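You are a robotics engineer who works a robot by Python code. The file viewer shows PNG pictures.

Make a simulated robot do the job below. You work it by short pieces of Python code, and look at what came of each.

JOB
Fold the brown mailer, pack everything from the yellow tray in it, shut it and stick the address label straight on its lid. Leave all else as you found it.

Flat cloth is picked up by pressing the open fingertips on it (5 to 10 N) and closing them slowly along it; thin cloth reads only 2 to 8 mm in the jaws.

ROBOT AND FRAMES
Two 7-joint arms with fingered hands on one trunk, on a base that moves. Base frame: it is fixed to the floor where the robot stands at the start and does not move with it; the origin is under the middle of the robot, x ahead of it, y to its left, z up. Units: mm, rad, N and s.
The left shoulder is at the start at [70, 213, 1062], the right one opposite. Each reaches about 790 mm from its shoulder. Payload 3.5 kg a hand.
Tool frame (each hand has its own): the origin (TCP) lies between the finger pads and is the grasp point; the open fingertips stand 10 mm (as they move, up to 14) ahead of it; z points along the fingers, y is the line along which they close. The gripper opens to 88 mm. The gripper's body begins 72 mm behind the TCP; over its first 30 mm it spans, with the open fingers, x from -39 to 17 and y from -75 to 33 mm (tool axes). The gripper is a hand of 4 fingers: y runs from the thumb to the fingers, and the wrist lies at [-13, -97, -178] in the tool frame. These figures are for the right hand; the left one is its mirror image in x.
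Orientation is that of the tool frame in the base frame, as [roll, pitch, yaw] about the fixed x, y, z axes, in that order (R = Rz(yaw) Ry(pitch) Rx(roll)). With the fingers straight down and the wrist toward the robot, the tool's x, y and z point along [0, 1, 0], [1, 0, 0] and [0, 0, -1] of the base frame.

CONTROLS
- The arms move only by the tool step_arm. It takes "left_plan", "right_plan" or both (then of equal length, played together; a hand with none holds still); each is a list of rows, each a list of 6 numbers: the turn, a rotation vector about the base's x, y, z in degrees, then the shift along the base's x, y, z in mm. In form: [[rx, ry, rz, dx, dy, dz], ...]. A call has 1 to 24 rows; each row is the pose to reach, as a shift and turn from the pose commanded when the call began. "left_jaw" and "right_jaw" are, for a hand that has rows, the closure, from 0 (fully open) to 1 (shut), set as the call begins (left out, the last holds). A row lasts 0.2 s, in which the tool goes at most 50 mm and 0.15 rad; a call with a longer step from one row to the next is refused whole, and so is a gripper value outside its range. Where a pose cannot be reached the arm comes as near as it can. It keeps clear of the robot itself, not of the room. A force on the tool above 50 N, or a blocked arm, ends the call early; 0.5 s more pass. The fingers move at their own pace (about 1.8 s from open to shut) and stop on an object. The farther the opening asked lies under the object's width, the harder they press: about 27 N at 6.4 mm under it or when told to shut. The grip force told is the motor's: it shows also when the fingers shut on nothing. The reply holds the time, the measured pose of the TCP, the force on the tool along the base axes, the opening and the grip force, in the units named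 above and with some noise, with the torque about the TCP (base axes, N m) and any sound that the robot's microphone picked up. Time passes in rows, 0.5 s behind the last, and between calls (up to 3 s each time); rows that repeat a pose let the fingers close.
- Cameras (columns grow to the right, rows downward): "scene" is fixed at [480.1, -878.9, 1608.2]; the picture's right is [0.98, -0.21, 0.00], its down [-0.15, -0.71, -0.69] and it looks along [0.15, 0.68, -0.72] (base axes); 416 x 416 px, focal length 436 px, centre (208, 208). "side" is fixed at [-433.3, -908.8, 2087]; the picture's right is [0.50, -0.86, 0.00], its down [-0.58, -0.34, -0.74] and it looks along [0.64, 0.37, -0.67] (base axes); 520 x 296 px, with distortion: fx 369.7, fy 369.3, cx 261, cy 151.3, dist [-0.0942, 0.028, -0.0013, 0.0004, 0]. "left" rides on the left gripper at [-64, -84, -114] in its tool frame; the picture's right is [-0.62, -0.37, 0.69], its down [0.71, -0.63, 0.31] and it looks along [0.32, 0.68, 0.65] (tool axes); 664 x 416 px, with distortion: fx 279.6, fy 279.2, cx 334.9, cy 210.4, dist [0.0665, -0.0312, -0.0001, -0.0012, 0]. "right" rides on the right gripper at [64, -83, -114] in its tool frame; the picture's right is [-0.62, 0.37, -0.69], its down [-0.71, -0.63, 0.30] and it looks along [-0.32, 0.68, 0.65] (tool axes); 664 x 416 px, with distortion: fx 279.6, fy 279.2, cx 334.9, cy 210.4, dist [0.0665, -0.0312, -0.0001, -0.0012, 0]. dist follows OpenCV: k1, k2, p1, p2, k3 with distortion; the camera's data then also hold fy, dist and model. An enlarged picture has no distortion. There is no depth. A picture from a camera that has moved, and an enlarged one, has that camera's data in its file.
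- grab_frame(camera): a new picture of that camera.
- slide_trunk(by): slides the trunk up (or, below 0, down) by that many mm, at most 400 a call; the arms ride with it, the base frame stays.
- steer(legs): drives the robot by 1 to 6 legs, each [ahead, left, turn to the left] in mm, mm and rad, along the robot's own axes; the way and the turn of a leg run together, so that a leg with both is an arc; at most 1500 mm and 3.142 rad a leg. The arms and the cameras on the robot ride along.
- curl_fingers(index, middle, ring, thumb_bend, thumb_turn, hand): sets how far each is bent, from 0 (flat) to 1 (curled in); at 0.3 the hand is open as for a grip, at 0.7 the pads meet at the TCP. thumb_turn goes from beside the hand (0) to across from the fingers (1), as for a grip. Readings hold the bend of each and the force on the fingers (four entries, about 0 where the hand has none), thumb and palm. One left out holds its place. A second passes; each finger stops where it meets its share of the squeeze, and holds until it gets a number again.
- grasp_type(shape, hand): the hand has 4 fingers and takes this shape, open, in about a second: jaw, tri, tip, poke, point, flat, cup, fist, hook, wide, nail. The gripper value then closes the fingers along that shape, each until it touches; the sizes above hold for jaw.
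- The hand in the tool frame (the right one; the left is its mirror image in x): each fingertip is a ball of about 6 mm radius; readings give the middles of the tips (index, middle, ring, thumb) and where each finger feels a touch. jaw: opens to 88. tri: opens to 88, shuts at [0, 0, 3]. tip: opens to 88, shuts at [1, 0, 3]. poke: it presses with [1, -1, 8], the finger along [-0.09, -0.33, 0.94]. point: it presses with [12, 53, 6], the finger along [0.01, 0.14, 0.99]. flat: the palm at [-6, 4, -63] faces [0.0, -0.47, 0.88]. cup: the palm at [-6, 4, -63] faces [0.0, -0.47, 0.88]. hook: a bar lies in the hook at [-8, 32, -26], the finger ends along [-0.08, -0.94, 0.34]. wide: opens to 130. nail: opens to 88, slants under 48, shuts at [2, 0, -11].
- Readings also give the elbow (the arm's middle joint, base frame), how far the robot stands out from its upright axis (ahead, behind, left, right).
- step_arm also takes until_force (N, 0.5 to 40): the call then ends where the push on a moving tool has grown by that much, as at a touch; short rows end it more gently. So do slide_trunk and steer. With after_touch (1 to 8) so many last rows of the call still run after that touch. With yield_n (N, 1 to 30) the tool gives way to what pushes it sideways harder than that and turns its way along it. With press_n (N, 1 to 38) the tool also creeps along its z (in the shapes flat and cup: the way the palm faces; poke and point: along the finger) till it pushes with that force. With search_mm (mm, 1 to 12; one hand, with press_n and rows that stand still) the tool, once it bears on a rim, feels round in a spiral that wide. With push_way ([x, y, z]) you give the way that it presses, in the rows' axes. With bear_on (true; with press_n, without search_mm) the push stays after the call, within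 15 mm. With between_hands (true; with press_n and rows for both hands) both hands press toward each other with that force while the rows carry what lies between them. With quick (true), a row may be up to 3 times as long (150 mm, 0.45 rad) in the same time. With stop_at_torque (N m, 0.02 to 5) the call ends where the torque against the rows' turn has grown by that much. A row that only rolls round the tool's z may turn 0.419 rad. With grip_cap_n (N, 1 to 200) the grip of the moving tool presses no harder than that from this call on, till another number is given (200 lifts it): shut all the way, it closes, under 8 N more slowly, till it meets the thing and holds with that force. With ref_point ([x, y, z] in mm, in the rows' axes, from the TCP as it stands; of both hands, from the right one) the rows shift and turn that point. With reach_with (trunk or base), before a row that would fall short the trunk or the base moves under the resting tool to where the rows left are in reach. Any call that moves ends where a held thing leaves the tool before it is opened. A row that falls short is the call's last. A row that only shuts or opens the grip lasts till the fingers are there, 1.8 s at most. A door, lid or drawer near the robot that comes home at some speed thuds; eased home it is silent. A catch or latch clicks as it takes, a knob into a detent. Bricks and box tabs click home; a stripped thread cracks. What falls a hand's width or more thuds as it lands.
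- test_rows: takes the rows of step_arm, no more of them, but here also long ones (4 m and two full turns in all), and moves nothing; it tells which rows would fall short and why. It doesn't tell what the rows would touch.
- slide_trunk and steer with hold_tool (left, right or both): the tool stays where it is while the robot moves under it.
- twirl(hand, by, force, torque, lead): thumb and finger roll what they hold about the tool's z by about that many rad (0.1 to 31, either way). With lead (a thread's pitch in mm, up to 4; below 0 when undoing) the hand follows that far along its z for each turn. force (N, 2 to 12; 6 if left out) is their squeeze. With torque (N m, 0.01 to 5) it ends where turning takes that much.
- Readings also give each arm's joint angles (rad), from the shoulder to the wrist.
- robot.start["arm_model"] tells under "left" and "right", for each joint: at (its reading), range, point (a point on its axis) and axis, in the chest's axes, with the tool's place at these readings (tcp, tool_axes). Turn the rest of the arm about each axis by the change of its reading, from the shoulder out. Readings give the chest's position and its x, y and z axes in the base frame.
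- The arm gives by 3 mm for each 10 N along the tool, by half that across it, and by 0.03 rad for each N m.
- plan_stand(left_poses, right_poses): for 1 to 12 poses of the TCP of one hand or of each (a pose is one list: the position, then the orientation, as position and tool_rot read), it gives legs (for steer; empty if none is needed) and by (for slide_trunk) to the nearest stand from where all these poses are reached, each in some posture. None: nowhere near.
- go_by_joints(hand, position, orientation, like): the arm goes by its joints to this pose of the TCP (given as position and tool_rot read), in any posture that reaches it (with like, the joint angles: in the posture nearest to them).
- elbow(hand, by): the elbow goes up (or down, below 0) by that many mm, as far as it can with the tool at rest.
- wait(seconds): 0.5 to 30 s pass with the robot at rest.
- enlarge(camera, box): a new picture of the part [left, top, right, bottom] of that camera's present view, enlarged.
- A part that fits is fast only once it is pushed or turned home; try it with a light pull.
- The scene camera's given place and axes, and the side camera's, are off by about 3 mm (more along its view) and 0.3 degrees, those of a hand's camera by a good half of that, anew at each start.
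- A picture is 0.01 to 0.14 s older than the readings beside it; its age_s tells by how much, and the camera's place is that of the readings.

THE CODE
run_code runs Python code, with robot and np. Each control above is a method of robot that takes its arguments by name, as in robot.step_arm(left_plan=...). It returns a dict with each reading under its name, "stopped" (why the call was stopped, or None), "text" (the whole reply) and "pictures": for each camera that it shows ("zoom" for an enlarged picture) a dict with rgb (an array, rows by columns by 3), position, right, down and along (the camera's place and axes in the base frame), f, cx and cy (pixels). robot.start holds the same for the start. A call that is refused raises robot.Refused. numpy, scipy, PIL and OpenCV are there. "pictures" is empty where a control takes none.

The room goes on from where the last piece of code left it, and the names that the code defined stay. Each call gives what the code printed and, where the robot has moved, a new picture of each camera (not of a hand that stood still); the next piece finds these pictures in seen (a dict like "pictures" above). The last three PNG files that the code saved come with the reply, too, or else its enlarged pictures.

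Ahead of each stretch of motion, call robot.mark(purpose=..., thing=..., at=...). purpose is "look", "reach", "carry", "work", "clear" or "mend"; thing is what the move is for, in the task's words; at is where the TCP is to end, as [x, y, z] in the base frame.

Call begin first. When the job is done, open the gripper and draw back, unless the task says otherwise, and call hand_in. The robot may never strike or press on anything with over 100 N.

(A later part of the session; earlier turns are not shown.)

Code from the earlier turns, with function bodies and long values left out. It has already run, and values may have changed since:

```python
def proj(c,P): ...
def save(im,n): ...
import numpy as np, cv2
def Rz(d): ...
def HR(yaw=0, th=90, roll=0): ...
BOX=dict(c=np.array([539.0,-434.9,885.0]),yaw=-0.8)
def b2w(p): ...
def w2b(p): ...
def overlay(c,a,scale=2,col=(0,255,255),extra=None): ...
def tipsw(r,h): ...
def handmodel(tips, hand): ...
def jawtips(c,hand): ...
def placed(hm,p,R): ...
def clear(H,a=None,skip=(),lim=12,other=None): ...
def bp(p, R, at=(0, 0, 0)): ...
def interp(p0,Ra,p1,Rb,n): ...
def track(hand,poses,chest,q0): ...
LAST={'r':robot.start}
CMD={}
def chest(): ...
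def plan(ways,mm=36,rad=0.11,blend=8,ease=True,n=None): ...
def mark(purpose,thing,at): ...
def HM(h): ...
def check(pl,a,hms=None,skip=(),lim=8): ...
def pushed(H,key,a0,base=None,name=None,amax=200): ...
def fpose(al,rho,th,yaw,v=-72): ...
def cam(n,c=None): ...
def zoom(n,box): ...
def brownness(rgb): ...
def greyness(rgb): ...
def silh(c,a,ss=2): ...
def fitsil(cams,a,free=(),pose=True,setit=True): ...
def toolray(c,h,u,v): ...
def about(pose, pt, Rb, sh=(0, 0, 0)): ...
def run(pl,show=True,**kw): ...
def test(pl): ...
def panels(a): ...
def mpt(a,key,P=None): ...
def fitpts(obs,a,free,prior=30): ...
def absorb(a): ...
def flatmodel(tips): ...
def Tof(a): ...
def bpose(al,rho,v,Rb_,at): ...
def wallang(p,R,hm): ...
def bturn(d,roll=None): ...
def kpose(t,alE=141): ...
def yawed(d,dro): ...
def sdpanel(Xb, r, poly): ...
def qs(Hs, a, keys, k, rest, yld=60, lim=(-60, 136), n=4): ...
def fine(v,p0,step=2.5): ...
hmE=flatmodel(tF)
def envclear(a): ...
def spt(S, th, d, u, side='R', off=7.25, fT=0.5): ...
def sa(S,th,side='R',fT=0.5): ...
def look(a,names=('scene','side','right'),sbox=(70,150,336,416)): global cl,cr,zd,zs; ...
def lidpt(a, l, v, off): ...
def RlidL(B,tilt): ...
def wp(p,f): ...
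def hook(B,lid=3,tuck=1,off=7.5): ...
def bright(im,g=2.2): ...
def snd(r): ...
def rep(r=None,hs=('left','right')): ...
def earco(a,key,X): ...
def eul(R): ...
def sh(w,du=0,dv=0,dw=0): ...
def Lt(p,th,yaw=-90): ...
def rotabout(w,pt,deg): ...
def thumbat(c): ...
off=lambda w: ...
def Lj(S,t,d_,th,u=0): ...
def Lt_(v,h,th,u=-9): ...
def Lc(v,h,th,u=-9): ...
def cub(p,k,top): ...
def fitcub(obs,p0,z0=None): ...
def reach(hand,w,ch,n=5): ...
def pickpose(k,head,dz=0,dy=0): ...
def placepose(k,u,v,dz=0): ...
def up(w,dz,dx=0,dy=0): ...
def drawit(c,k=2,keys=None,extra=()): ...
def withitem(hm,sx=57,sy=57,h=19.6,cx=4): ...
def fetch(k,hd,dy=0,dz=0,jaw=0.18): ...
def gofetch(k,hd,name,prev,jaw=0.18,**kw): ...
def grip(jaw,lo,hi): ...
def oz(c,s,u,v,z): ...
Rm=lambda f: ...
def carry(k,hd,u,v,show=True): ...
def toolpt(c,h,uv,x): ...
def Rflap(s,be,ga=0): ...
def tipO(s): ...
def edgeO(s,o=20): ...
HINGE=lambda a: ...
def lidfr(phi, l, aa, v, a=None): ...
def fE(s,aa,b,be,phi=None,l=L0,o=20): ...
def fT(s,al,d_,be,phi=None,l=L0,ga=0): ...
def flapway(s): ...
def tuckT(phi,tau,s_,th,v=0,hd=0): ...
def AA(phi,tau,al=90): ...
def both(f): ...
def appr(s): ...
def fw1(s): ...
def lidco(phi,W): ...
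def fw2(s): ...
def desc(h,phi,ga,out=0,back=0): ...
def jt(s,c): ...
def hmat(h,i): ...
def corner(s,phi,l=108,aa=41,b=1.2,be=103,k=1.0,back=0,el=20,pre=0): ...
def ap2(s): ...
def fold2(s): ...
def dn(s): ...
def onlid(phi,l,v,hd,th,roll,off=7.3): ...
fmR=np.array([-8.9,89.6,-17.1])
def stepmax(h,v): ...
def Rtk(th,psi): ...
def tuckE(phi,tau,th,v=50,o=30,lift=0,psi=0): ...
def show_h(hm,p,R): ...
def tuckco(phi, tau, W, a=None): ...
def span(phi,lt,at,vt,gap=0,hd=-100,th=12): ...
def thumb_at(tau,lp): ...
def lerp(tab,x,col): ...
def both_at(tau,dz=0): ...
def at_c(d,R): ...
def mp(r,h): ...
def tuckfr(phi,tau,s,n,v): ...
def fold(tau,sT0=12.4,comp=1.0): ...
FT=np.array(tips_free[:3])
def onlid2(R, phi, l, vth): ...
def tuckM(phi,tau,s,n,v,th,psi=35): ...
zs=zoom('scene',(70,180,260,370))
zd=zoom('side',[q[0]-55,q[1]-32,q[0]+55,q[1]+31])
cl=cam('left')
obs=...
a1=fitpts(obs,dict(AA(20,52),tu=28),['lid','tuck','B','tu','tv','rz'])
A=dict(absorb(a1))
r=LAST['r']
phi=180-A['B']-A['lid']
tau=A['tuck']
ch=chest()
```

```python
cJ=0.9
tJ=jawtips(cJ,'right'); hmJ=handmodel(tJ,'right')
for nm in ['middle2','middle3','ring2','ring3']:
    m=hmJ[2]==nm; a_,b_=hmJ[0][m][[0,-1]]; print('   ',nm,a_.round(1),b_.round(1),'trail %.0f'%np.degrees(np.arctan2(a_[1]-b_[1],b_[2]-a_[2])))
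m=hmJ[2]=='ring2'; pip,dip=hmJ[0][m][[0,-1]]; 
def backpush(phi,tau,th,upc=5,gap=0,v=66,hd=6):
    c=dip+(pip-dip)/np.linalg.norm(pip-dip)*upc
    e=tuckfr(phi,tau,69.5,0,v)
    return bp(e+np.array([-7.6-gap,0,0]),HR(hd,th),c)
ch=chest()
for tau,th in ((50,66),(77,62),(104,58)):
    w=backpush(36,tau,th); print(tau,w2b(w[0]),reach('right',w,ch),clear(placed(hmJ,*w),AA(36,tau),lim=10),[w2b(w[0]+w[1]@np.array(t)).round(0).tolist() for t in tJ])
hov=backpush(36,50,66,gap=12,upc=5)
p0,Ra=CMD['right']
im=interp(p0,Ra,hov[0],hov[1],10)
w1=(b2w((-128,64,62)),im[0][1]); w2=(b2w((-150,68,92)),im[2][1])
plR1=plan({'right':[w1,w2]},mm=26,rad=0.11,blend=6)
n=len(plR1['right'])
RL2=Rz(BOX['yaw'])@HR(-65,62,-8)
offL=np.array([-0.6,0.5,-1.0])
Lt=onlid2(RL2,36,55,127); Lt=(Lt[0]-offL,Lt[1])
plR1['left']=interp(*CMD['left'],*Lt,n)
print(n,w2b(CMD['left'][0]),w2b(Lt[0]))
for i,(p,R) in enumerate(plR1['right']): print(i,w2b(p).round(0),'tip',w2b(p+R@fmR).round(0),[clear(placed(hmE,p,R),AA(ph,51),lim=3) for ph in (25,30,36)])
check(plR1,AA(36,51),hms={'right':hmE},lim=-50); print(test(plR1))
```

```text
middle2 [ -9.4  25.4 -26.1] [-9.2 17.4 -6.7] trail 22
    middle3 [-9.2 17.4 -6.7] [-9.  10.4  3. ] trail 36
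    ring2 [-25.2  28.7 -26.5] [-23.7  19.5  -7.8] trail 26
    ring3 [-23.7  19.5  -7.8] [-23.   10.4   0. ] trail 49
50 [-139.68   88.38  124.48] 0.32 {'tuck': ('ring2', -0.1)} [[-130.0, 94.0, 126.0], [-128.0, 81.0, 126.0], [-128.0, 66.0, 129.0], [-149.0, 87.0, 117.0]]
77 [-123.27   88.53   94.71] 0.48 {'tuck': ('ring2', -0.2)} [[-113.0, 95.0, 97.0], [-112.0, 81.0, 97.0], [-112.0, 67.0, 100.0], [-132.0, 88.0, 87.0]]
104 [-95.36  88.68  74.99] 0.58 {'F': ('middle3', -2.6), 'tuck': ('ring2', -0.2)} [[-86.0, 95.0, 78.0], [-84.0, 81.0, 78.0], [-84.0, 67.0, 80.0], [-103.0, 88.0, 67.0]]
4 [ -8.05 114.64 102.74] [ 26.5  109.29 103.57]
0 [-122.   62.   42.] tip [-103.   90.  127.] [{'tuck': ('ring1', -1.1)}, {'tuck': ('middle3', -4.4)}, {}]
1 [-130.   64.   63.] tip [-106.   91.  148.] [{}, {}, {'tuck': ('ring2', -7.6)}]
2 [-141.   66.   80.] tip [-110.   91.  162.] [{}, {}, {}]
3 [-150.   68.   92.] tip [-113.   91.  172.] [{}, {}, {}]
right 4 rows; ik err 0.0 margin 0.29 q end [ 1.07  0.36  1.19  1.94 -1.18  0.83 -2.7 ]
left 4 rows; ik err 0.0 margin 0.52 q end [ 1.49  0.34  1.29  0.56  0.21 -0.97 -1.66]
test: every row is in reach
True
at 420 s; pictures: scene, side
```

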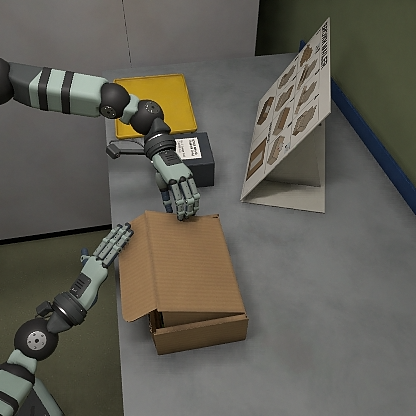

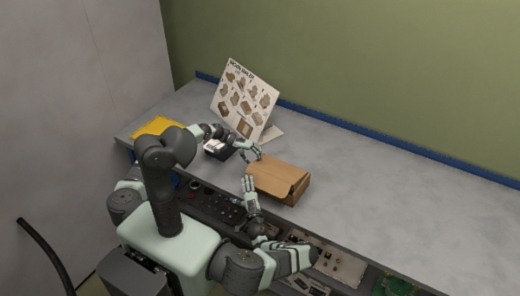

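```python
hov=backpush(38,50,64,gap=34,upc=5,hd=10)
p0,Ra=CMD['right']
im=interp(p0,Ra,hov[0],hov[1],10)
w1=(b2w((-128,64,62)),im[0][1]); w2=(b2w((-158,68,96)),im[2][1])
plR1=plan({'right':[w1,w2]},mm=20,rad=0.11,blend=6,ease=False)
n=len(plR1['right'])
Lt=onlid2(RL2,38,55,127); Lt=(Lt[0]-offL,Lt[1])
plR1['left']=interp(*CMD['left'],*Lt,n)
print(n,w2b(hov[0]))
ok=test(plR1)
keep=dict(CMD); CMD['right']=plR1['right'][-1]
plR2=plan({'right':[(b2w((-176,78,122)),im[5][1]),hov]},mm=14,rad=0.08,blend=6)
CMD.update(keep)
hm0=handmodel(jawtips(0,'right'),'right')
for i,(p,R) in enumerate(plR2['right']): print(i,w2b(p).round(0),[clear(placed(hm,p,R),AA(38,50),lim=6) for hm in (hmE,hm0,hmJ)])
full={'right':plR1['right']+plR2['right']}
check(full,AA(38,50),hms={'right':hmJ},lim=-50); ok2=test(full)
print(ok,ok2)
```

```text
5 [-171.91   87.24  130.49]
test: every row is in reach
0 [-162.   70.  102.] [{}, {}, {}]
1 [-167.   73.  109.] [{}, {}, {}]
2 [-173.   76.  117.] [{}, {}, {}]
3 [-175.   79.  123.] [{}, {}, {}]
4 [-174.   82.  125.] [{}, {}, {}]
5 [-173.   84.  127.] [{}, {}, {}]
6 [-173.   86.  129.] [{}, {'tuck': ('ring3', 5.6)}, {}]
7 [-172.   87.  130.] [{}, {'tuck': ('ring3', 4.3)}, {}]
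right 13 rows; ik err 6.9 margin 0.02 q end [ 1.32  0.11  1.31  1.94 -1.14  1.74 -2.49]
test: right hand would fall short: row 9, 10, 11, 12, 13 (row 9: joint 5, 7 at its end (1 is at the shoulder); short by 9.0 mm and 0.087 rad; another posture of the arm reaches the last pose; with reach_with the robot looks for a place from which the rows are in reach)
True False
at 420 s; pictures: scene, side
```

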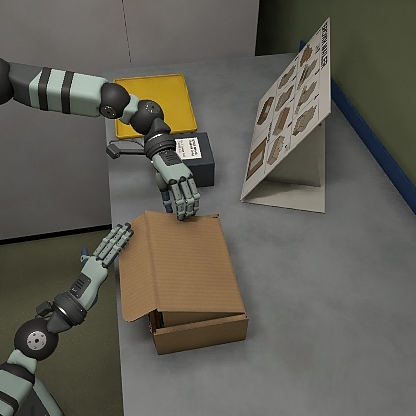

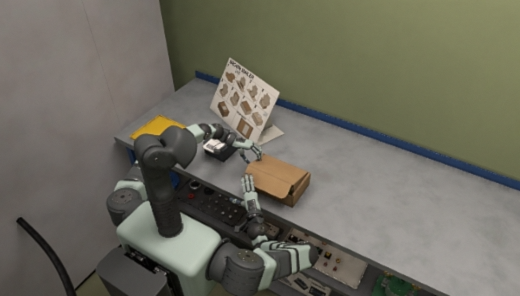

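```python
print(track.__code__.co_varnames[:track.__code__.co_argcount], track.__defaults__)
am=robot.start['arm_model']['right']; print(np.round(am['range'],2).tolist())
q0=LAST['r']['right_joint angles']
o=track('right',plR1['right'],chest(),q0) if True else None
print(o[-1])
```

```text
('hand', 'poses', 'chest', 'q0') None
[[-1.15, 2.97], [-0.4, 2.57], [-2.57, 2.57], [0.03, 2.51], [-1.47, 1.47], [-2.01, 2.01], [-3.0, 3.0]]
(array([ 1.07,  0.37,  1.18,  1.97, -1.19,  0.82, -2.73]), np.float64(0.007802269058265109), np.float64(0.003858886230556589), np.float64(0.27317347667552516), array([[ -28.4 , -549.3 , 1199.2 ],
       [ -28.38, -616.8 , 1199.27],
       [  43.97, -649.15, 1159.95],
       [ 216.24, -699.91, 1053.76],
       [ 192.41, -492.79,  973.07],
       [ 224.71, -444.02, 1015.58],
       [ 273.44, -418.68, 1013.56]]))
at 420 s; pictures: none, as the robot has not moved
```

```python
def backpush2(phi,tau,hd,th,ro,upc=5,gap=0,v=66):
    c=dip+(pip-dip)/np.linalg.norm(pip-dip)*upc
    e=tuckfr(phi,tau,69.5,0,v)
    return bp(e+np.array([-7.6-gap,0,0]),HR(hd,th,ro),c)
def slopes(R):
    o=[]
    for a_,b_ in ((pip,dip),(dip,np.array(tJ[2]))):
        d=Rz(-BOX['yaw'])@R@(b_-a_); o.append(round(float(np.degrees(np.arctan2(-d[0],-d[2])))))
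    return o
res=[]
for hd in (0,10,20,30,40,50):
  for th in (52,58,64):
    for ro in (-30,-15,0,15,30):
        h=backpush2(38,50,hd,th,ro,gap=30); e=backpush2(38,104,hd,th-6,ro,upc=0); s0=backpush2(38,50,hd,th,ro)
        path=plR1['right']+interp(*plR1['right'][-1],*h,6)+interp(*h,*s0,2)+interp(*s0,*e,4)
        o=track('right',path,chest(),q0)
        mg=min(x[3] for x in o[5:]); er=max(x[1] for x in o)
        res.append((round(mg,2),round(er,1),hd,th,ro,slopes(s0[1])))
for x in sorted(res,reverse=True)[:45]: print(x)
```

```text
(np.float64(0.42), np.float64(0.0), 50, 52, 30, [20, 33])
(np.float64(0.41), np.float64(0.0), 50, 58, 30, [24, 37])
(np.float64(0.41), np.float64(0.0), 50, 52, 15, [7, 21])
(np.float64(0.4), np.float64(0.0), 50, 64, 30, [28, 40])
(np.float64(0.4), np.float64(0.0), 50, 64, 15, [15, 29])
(np.float64(0.4), np.float64(0.0), 50, 58, 15, [11, 25])
(np.float64(0.4), np.float64(0.0), 50, 52, 0, [-4, 10])
(np.float64(0.4), np.float64(0.0), 40, 52, 30, [14, 31])
(np.float64(0.39), np.float64(0.0), 50, 64, 0, [3, 18])
(np.float64(0.39), np.float64(0.0), 50, 58, 0, [-1, 14])
(np.float64(0.39), np.float64(0.0), 40, 64, 30, [24, 40])
(np.float64(0.39), np.float64(0.0), 40, 64, 15, [13, 30])
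(np.float64(0.39), np.float64(0.0), 40, 58, 30, [19, 36])
(np.float64(0.39), np.float64(0.0), 40, 58, 15, [8, 25])
(np.float64(0.39), np.float64(0.0), 40, 52, 15, [3, 21])
(np.float64(0.38), np.float64(0.0), 50, 64, -15, [-8, 7])
(np.float64(0.38), np.float64(0.0), 50, 58, -15, [-12, 3])
(np.float64(0.38), np.float64(0.0), 50, 52, -15, [-16, -1])
(np.float64(0.38), np.float64(0.0), 40, 64, 0, [3, 20])
(np.float64(0.38), np.float64(0.0), 40, 58, 0, [-2, 16])
(np.float64(0.38), np.float64(0.0), 30, 64, 30, [19, 38])
(np.float64(0.38), np.float64(0.0), 30, 64, 15, [10, 29])
(np.float64(0.38), np.float64(0.0), 30, 58, 30, [13, 33])
(np.float64(0.37), np.float64(0.0), 40, 52, 0, [-6, 11])
(np.float64(0.37), np.float64(0.0), 30, 58, 15, [5, 24])
(np.float64(0.36), np.float64(0.0), 30, 52, 30, [7, 28])
(np.float64(0.36), np.float64(0.0), 20, 64, 30, [13, 36])
(np.float64(0.34), np.float64(0.0), 40, 64, -15, [-7, 12])
(np.float64(0.34), np.float64(0.0), 30, 52, 15, [-1, 19])
(np.float64(0.33), np.float64(0.0), 40, 58, -15, [-11, 7])
(np.float64(0.33), np.float64(0.0), 30, 58, 0, [-3, 17])
(np.float64(0.33), np.float64(0.0), 20, 58, 30, [7, 30])
(np.float64(0.32), np.float64(0.0), 50, 64, -30, [-20, -4])
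(np.float64(0.32), np.float64(0.0), 40, 52, -15, [-16, 2])
(np.float64(0.31), np.float64(0.0), 50, 58, -30, [-24, -9])
(np.float64(0.31), np.float64(0.0), 50, 52, -30, [-27, -13])
(np.float64(0.31), np.float64(0.0), 30, 52, 0, [-8, 12])
(np.float64(0.3), np.float64(0.0), 20, 58, 15, [1, 23])
(np.float64(0.3), np.float64(0.0), 20, 52, 30, [0, 24])
(np.float64(0.29), np.float64(0.0), 20, 64, 0, [2, 23])
(np.float64(0.29), np.float64(0.0), 10, 64, 30, [7, 32])
(np.float64(0.28), np.float64(0.0), 30, 64, -15, [-5, 16])
(np.float64(0.27), np.float64(0.0), 30, 58, -15, [-10, 10])
(np.float64(0.27), np.float64(0.0), 20, 58, 0, [-4, 18])
(np.float64(0.27), np.float64(0.0), 20, 52, 15, [-5, 17])
at 420 s; pictures: none, as the robot has not moved
```

```python
hov=backpush2(38,50,35,62,0,gap=32,v=76)
p0,Ra=CMD['right']
im=interp(p0,Ra,hov[0],hov[1],10)
w1=(b2w((-128,64,62)),im[0][1]); w2=(b2w((-158,68,96)),im[2][1])
plR1=plan({'right':[w1,w2]},mm=20,rad=0.11,blend=6,ease=False)
n=len(plR1['right']); plR1['left']=interp(*CMD['left'],*Lt,n)
keep=dict(CMD); CMD['right']=plR1['right'][-1]
plR2=plan({'right':[(b2w((-176,76,120)),im[5][1]),hov]},mm=12,rad=0.06,blend=6)
CMD.update(keep)
HL=placed(HM('left'),*Lt)
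for i,(p,R) in enumerate(plR2['right']): print(i,w2b(p).round(0),[clear(placed(hm,p,R),AA(38,50),lim=6,other=HL) for hm in (hmE,hm0,hmJ)])
full={'right':plR1['right']+plR2['right']}
check(full,AA(38,50),hms={'right':hmJ},lim=-50)
if test(full) and test(plR1):
    mark('mend','tuck flap of the brown mailer (come at its edge from above)',hov[0])
    r=run(plR1)
    r=run(plR2,right_jaw=cJ)
    print(r.get('left_touch'), r.get('right_touch'), r['right_fingertips'])
    a_=AA(38,50)
    zs=zoom('scene',(85,180,275,370)); save(overlay(zs,a_,2),'a.png')
    q=proj(cam('side'),b2w((0,0,60)))[0]; zd=zoom('side',[q[0]-55,q[1]-32,q[0]+55,q[1]+31]); save(overlay(zd,a_,2),'b.png')
    cl=cam('left'); save(overlay(cl,a_,2),'c.png')
```

```text
0 [-162.   70.  101.] [{}, {}, {}]
1 [-167.   72.  108.] [{}, {}, {}]
2 [-173.   74.  115.] [{}, {}, {}]
3 [-176.   78.  121.] [{}, {}, {}]
4 [-176.   81.  124.] [{}, {}, {}]
5 [-176.   84.  126.] [{}, {}, {}]
6 [-177.   86.  128.] [{}, {}, {}]
7 [-177.   88.  130.] [{}, {}, {}]
right 13 rows; ik err 0.0 margin 0.37 q end [ 1.25  0.42  1.78  2.09  0.73  1.05 -1.21]
test: every row is in reach
test: every row is in reach
t 421.8 stopped: None | []
  left box [ 27.64 111.07 105.1 ] rpy [152.29   8.19  23.2 ] F [0.49 0.61 0.1 ] w 37.1 ff [0.4, 0.1, 0.0, 0.0, 0.0, 0.0] q [1.5, 0.35, 1.29, 0.55, 0.23, -0.98, -1.68]
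  right box [-158.68   70.33   95.6 ] rpy [129.55  10.83 125.25] F [0.29 0.61 0.  ] w 86.4 ff [0.1, 0.1, 0.1, 0.1, 0.0, 0.0] q [1.14, 0.46, 1.16, 2.0, -0.98, 0.73, -2.56]
t 423.9 stopped: None | []
  left box [ 28.29 108.98 106.2 ] rpy [152.29   8.19  23.2 ] F [-0.7   0.18  0.9 ] w 37.1 ff [0.0, 0.1, 0.0, 0.1, 0.0, 0.0] q [1.5, 0.34, 1.29, 0.54, 0.23, -0.99, -1.68]
  right box [-178.96   90.97  129.4 ] rpy [151.78  -0.11 123.7 ] F [-0.11  0.5   0.2 ] w 9.8 ff [0.0, 0.1, 0.0, 0.0, 0.0, 0.0] q [1.08, 0.38, 1.96, 2.09, 0.75, 1.11, -1.38]
None None [[5.8, 7.6, 3.5], [-8.8, 9.5, 3.5], [-22.9, 11.2, -0.1], [0.9, -6.9, 1.0]]
at 424 s; pictures: scene, right, left, side, a.png, b.png, c.png
```

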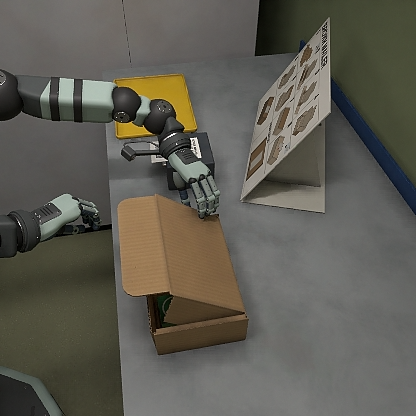

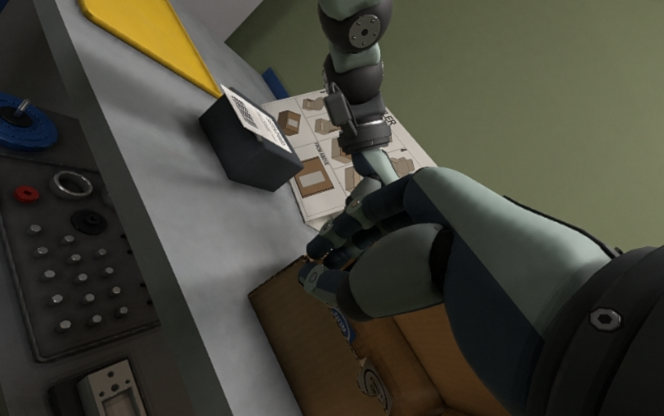

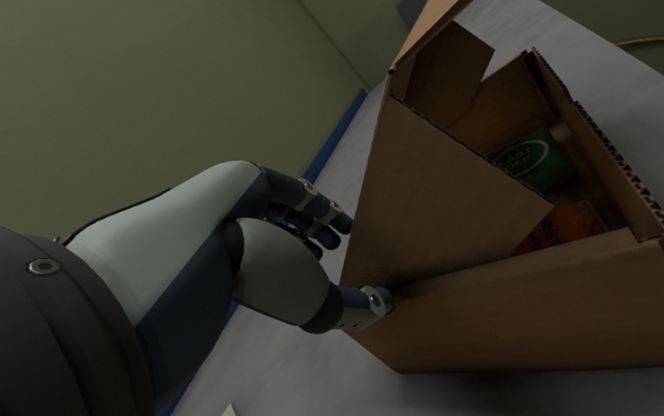

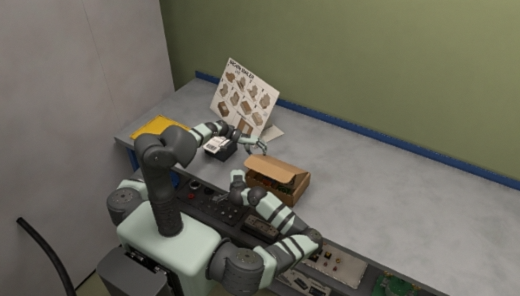

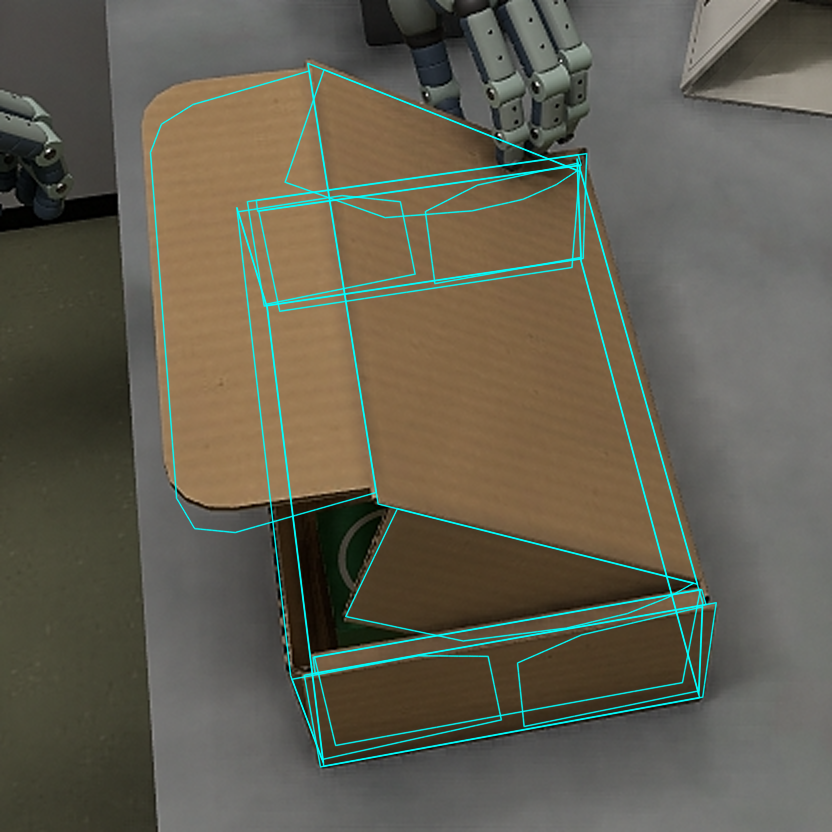

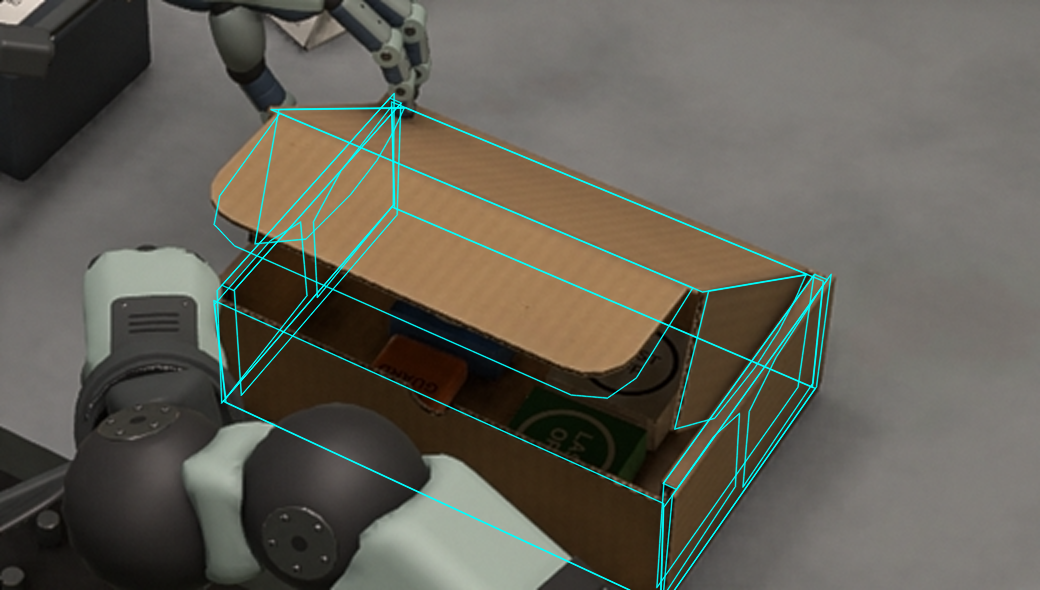

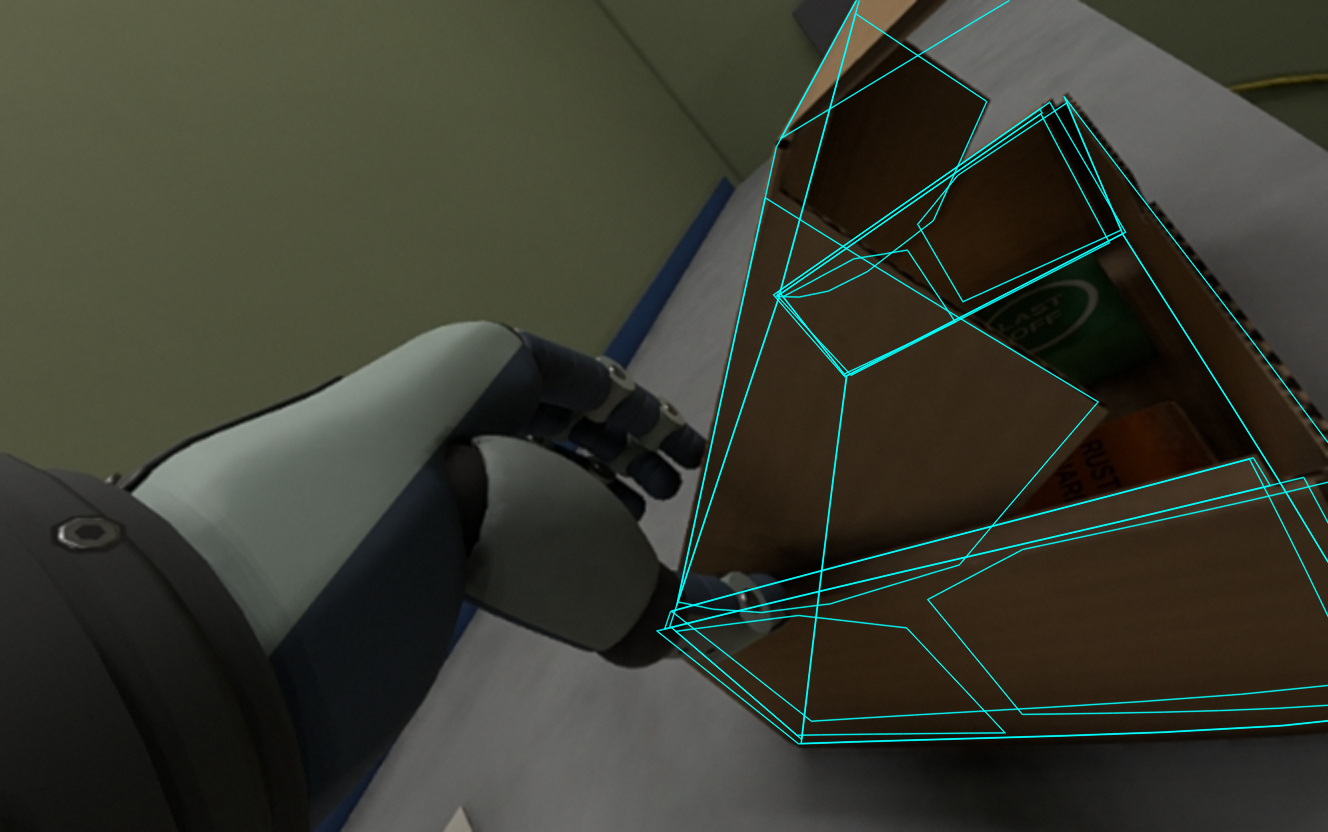

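```python
obs=[(zs,2,(377,502),('lid',3)),(zs,2,(307,63),('lid',2)),(zs,2,(166,472),('tuck',5)),(zs,2,(183,498),('tuck',6)),(zs,2,(222,506),('tuck',7)),(zs,2,(143,120),('tuck',4)),(zs,2,(153,95),('tuck',3)),
(zs,2,(700,582),('lid',0)),(zs,2,(322,766),('SR',0)),(zs,2,(702,697),('SR',1)),(zs,2,(716,603),('SR',2)),(zs,2,(305,677),('SR',3)),(zs,2,(586,150),('SL',2)),
(zd,2,(703,292),('lid',3)),(zd,2,(272,110),('lid',2)),(zd,2,(833,277),('SR',2)),(zd,2,(580,373),('tuck',5)),(zd,2,(213,199),('tuck',4)),
(cl,2,(782,146),('lid',2)),(cl,2,(1066,96),('F',3)),(cl,2,(1107,407),('dL',5)),(cl,2,(987,101),('dR',5)),(cl,2,(800,746),('SL',1))]
a1=fitpts(obs,AA(38,37),['lid','tuck','B','tu','tv','rz'])
A=dict(absorb(a1))
r=LAST['r']; phi=180-A['B']-A['lid']; tau=A['tuck']; print(phi,tau, HINGE(A), tuckfr(phi,tau,69.5,0,76))
print([lidco(phi,t).round(1) for t in tipsw(r,'left')])
tJ=r['right_fingertips']; hmJ=handmodel(tJ,'right')
m=hmJ[2]=='ring2'; pip,dip=hmJ[0][m][[0,-1]]; print(pip,dip)
pR,RR=mp(r,'right'); pLm,RLm=mp(r,'left'); print(pR-CMD['right'][0], pLm-CMD['left'][0])
save(overlay(zs,A,2),'a.png')
cr=cam('right'); save(overlay(cr,A,2),'b.png')
```

```text
{'lid': 49.7, 'tuck': 33.5, 'B': 92.5, 'tu': -0.2, 'tv': 0.0, 'rz': 0.0}
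res mm [0.7, 0.2, 1.6, 0.9, 2.3, 1.5, 0.8, 1.1, 0.9, 0.2, 0.4, 1.0, 1.4, 0.5, 0.7, 1.9, 5.0, 10.4, 0.7, 0.9, 1.7, 0.5, 1.2]
BOX {'c': array([ 553.95, -416.91,  881.  ]), 'yaw': -1.2999999999999998}
37.8 33.5 [73.43  0.   73.73] [-113.61   76.    170.26]
[array([ 54.9,  -9.3, -21.7]), array([ 45.4, -15.9, -15.4]), array([ 35.2, -24. ,  -9.5]), array([55.4, 19.6, 20.3])]
[-25.14  29.81 -26.48] [-23.6   20.48  -7.7 ]
[-2.29  3.   -0.61] [ 0.35 -0.32  1.29]
at 424 s; pictures: a.png, b.png
```

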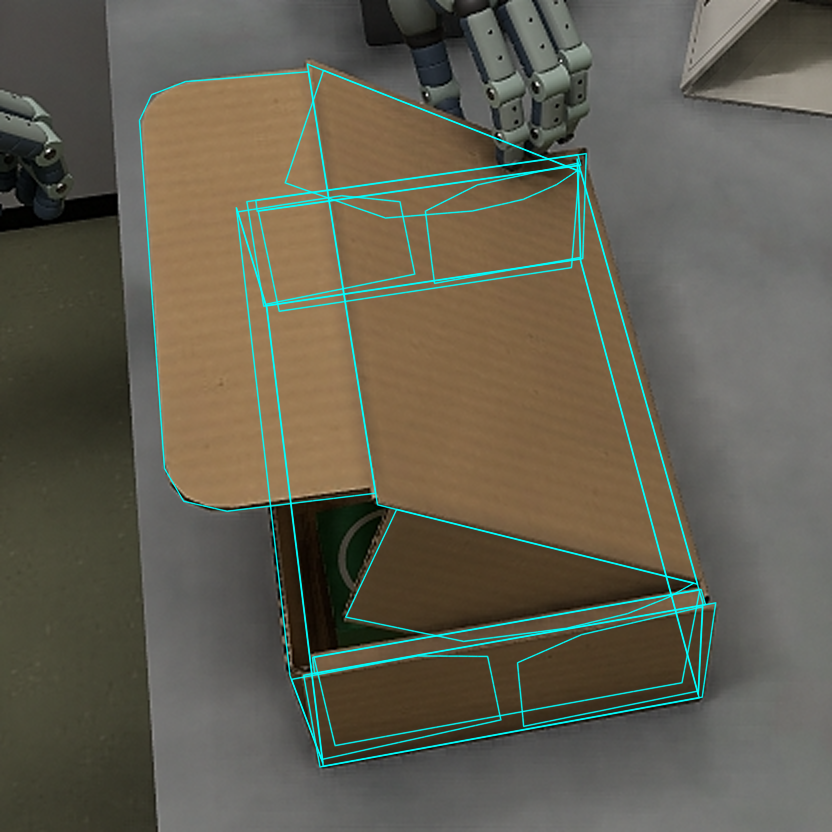

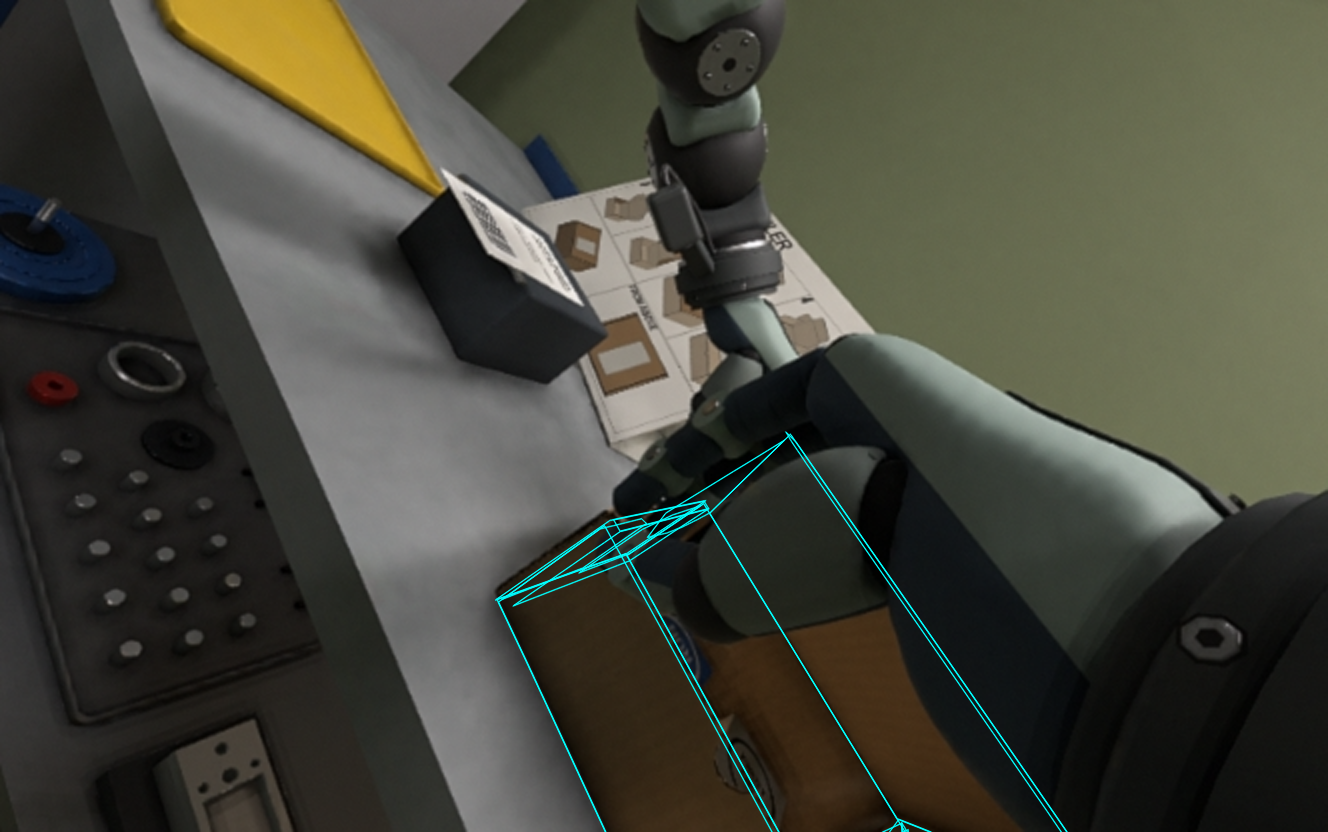

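```python
offR=np.array([-2.2,2.6,-0.3])
PH=37.8
tabP=np.array([ # tau, hd, th, roll, upc, extra u, left-in
(34,38,64,20,7,0,2.0),(40,38,63.5,18,7,1.5,2.3),(48,37,62.5,14,7,2.5,3.0),(56,36.5,61,10,7,3.0,4.0),(65,36,60,6,7,3.3,4.8),(78,35,58,1,6,3.5,5.2),(90,35,57.5,0,4,3.3,5.2),(104,35,57,0,1,3.0,5.2)])
L0=CMD['left']; f=np.radians(PH); nin=Rz(BOX['yaw'])@np.array([-np.sin(f),0,-np.cos(f)])
def pushP(tau,gap=0):
    hd,th,ro,upc,ex,li=[np.interp(tau,tabP[:,0],tabP[:,c]) for c in range(1,7)]
    p,R=backpush2(PH,tau,hd,th,ro,upc=upc,gap=gap-ex,v=76)
    return (L0[0]+nin*li,L0[1]),(p-offR,R)
Lw,pre=pushP(34,gap=7)
ap=plan({'right':[pre]},mm=20,rad=0.11)['right']; n=len(ap)
rows={'right':list(ap),'left':[(L0[0]+nin*2.0*(i+1)/n,L0[1]) for i in range(n)]}
for tau in (34,36,40,45,50,55,60,64,66):
    L,Rr=pushP(tau); rows['left'].append(L); rows['right'].append(Rr)
    print(tau,w2b(Rr[0]).round(0),slopes(Rr[1]),clear(placed(hmJ,Rr[0]+offR,Rr[1]),AA(PH,tau),lim=8,other=placed(HM('left'),*L)))
for p,R in ap: print(clear(placed(hmJ,p+offR,R),AA(PH,34),lim=8))
check(rows,AA(38,50),hms={'right':hmJ},lim=-50)
print([stepmax(h,rows[h]) for h in rows], test(rows))
```

```text
34 [-150.   88.  157.] [16, 34] {'tuck': ('ring2', -0.6)}
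36 [-149.   88.  154.] [15, 33] {'tuck': ('ring2', -1.0)}
40 [-148.   88.  148.] [14, 32] {'tuck': ('ring2', -2.0)}
45 [-146.   88.  141.] [12, 30] {'tuck': ('ring2', -2.5)}
50 [-144.   88.  133.] [9, 28] {'tuck': ('ring2', -3.0)}
55 [-141.   88.  126.] [7, 26] {'tuck': ('ring2', -3.2)}
60 [-138.   87.  119.] [5, 24] {'tuck': ('ring2', -3.3)}
64 [-135.   87.  114.] [3, 23] {'tuck': ('ring2', -3.4)}
66 [-134.   87.  111.] [3, 22] {'tuck': ('ring2', -3.4)}
{}
{}
{}
{'tuck': ('ring2', 6.1)}
right 13 rows; ik err 0.0 margin 0.44 q end [ 1.23  0.49  1.67  1.95  0.32  0.85 -1.48]
left 13 rows; ik err 0.0 margin 0.54 q end [ 1.49  0.37  1.25  0.62  0.14 -0.94 -1.61]
test: every row is in reach
[(np.float64(9.6), np.float64(0.103)), (np.float64(0.6), np.float64(0.0))] True
at 424 s; pictures: scene, side
```

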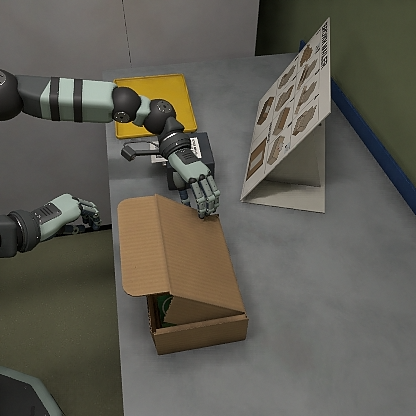

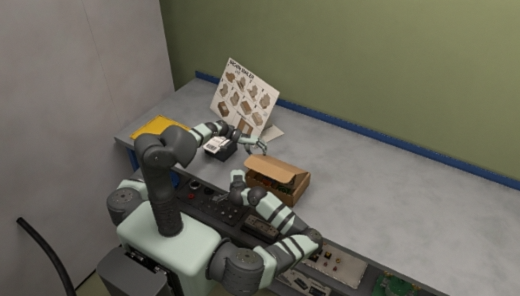

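```python
tabP[:,6]-=0.7
rows={'right':list(ap),'left':[(L0[0]+nin*1.3*(i+1)/n,L0[1]) for i in range(n)]}
for tau in (34,36,40,45,50,55,60,64,66):
    L,Rr=pushP(tau); rows['left'].append(L); rows['right'].append(Rr)
mark('work','tuck flap of the brown mailer (push it inside the front wall)',rows['right'][-1][0])
r=run(rows)
print(r.get('left_touch'), r.get('right_touch'), r['right_fingertips'])
def look3(a_):
    global zs,zd,cl
    zs=zoom('scene',(85,180,275,370)); save(overlay(zs,a_,2),'a.png')
    q=proj(cam('side'),b2w((0,0,60)))[0]; zd=zoom('side',[q[0]-55,q[1]-32,q[0]+55,q[1]+31]); save(overlay(zd,a_,2),'b.png')
    cl=cam('left'); save(overlay(cl,a_,2),'c.png')
look3(AA(PH,66))
```

```text
t 427.0 stopped: None | []
  left box [ 27.04 111.15 105.5 ] rpy [151.89   7.96  23.38] F [ 3.22 -0.63  3.3 ] w 38.3 ff [4.7, 0.0, 0.0, 0.1, 0.0, 0.1] q [1.49, 0.35, 1.3, 0.57, 0.23, -0.97, -1.68]
  right box [-137.9   88.7  110.2] rpy [149.6   -5.21 124.62] F [-3.91  0.21  0.5 ] w 8.9 ff [0.0, 0.0, 4.4, 0.0, 0.0, 0.0] q [1.0, 0.44, 1.93, 1.95, 0.37, 0.9, -1.69]
[[-8.6, 26.1, 8.6], None, None, None] [None, None, [-29.4, 27.9, -15.4], None] [[5.4, 10.3, 2.9], [-8.9, 11.5, 3.3], [-22.9, 10.1, 0.1], [-0.8, -10.8, 2.8]]
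at 427 s; pictures: scene, right, side, a.png, b.png, c.png
```

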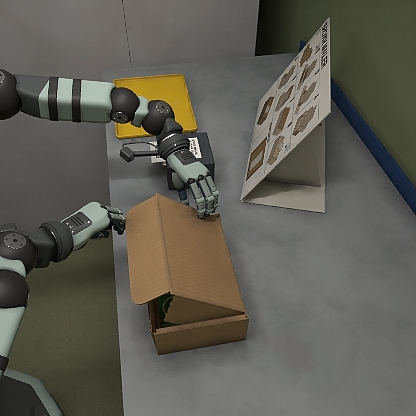

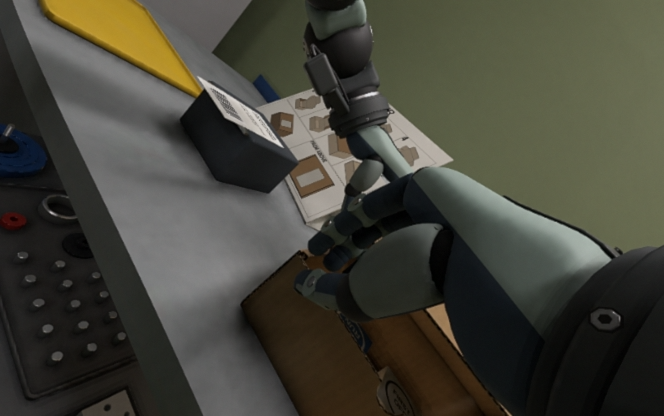

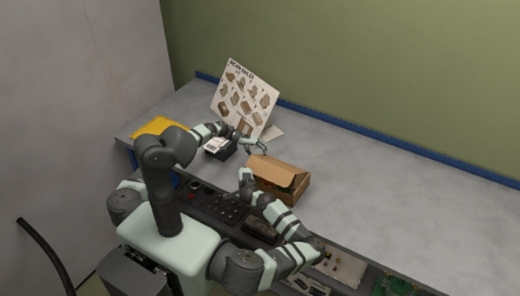

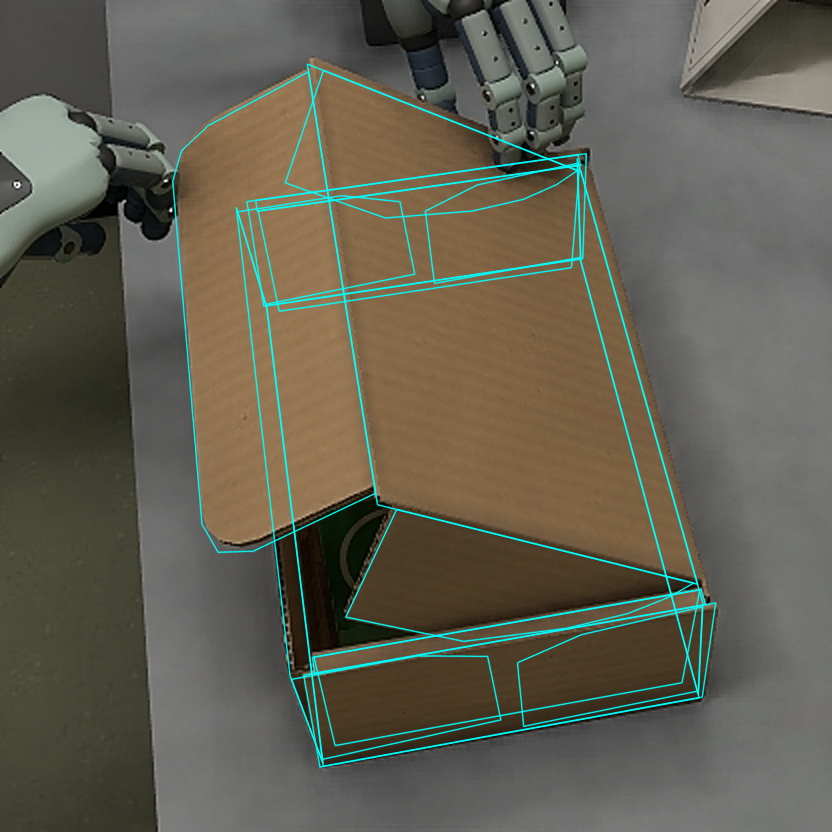

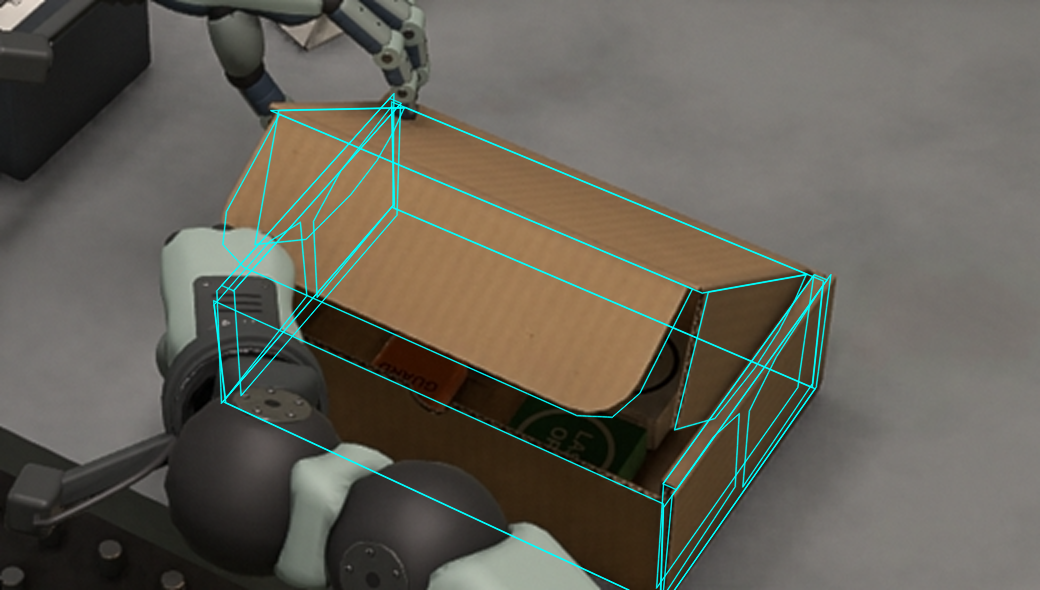

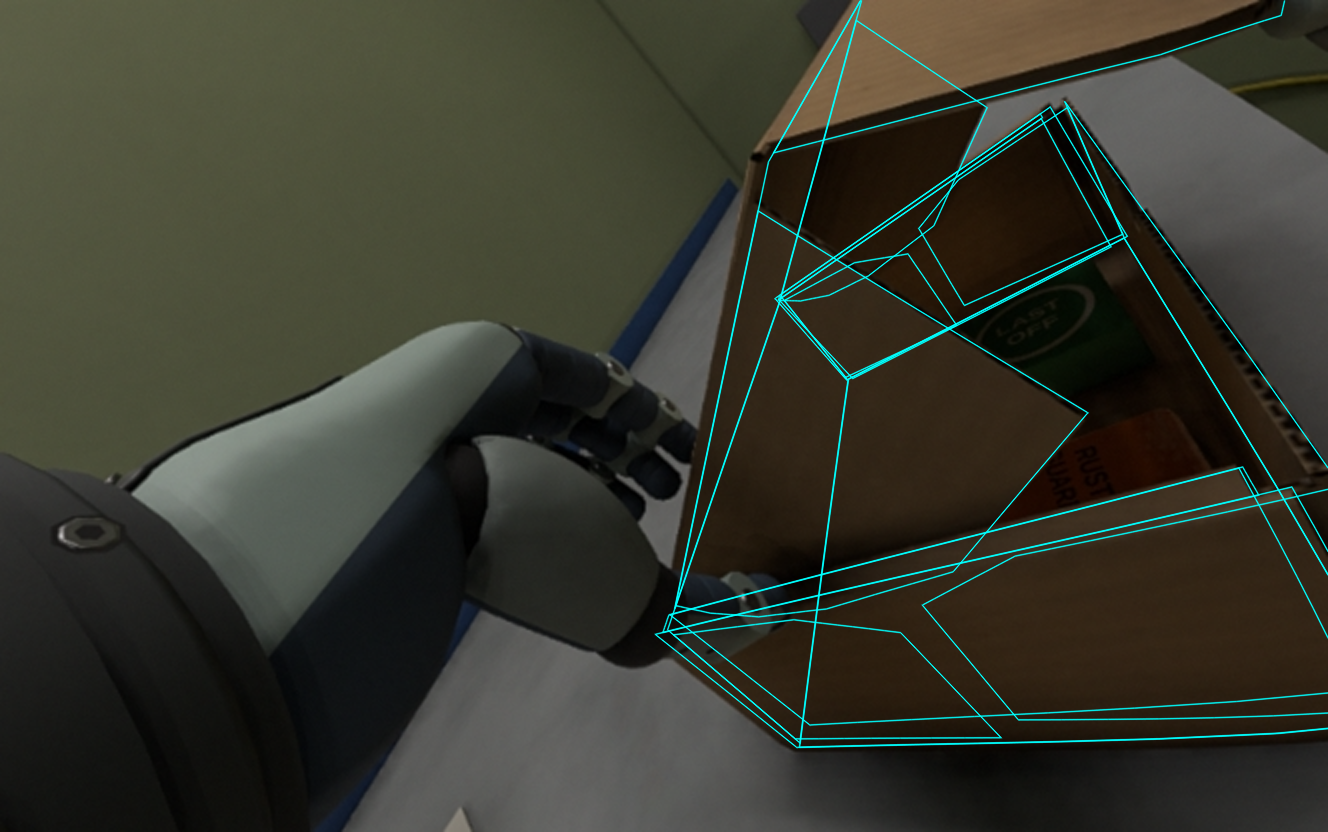

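```python
tabP[5:,4]=[7,5.5,3]
rows={'left':[],'right':[]}
for tau in (70,75,81,87,93,98,102,105):
    L,Rr=pushP(tau); rows['left'].append(L); rows['right'].append(Rr)
    print(tau,w2b(Rr[0]).round(0),slopes(Rr[1]),clear(placed(hmJ,Rr[0]+offR,Rr[1]),AA(PH,tau),lim=12,other=placed(HM('left'),*L)))
if test(rows):
    r=run(rows)
    print(r.get('left_touch'), r.get('right_touch'), r['right_fingertips'])
    look3(AA(PH,105))
```

```text
70 [-131.   87.  106.] [1, 21] {'tuck': ('ring2', -3.5)}
75 [-126.   86.  100.] [-1, 19] {'tuck': ('ring2', -3.5)}
81 [-121.   86.   94.] [-2, 18] {'tuck': ('ring2', -3.3)}
87 [-116.   86.   90.] [-2, 17] {'tuck': ('ring2', -3.3)}
93 [-110.   86.   86.] [-3, 17] {'tuck': ('ring2', -3.4)}
98 [-105.   86.   83.] [-3, 17] {'F': ('ring3', 9.0), 'tuck': ('ring2', -3.3)}
102 [-101.   86.   82.] [-3, 17] {'F': ('middle3', 5.2), 'tuck': ('ring2', -3.1)}
105 [-98.  86.  81.] [-3, 17] {'F': ('middle3', 2.6), 'tuck': ('ring2', -3.0)}
test: every row is in reach
t 429.1 stopped: None | []
  left box [ 27.87 109.77 106.2 ] rpy [151.6    7.85  23.66] F [ 5.82 -0.77  6.5 ] w 37.9 ff [8.7, 0.1, 0.1, 0.1, 0.1, 0.0] q [1.5, 0.37, 1.3, 0.59, 0.23, -0.95, -1.68]
  right box [-98.99  88.68  76.8 ] rpy [147.08   0.23 123.7 ] F [-3.9   0.11 -2.  ] w 9.0 ff [0.0, 0.0, 4.3, 0.0, 0.0, 0.1] q [1.02, 0.42, 1.77, 1.8, 0.06, 0.82, -1.94]
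[[-7.1, 26.3, 9.6], None, None, None] [None, None, [-28.1, 28.6, -12.9], None] [[5.4, 10.3, 2.9], [-8.9, 11.5, 3.3], [-22.3, 10.8, 0.1], [-0.8, -10.8, 2.8]]
at 429 s; pictures: scene, right, side, a.png, b.png, c.png
```

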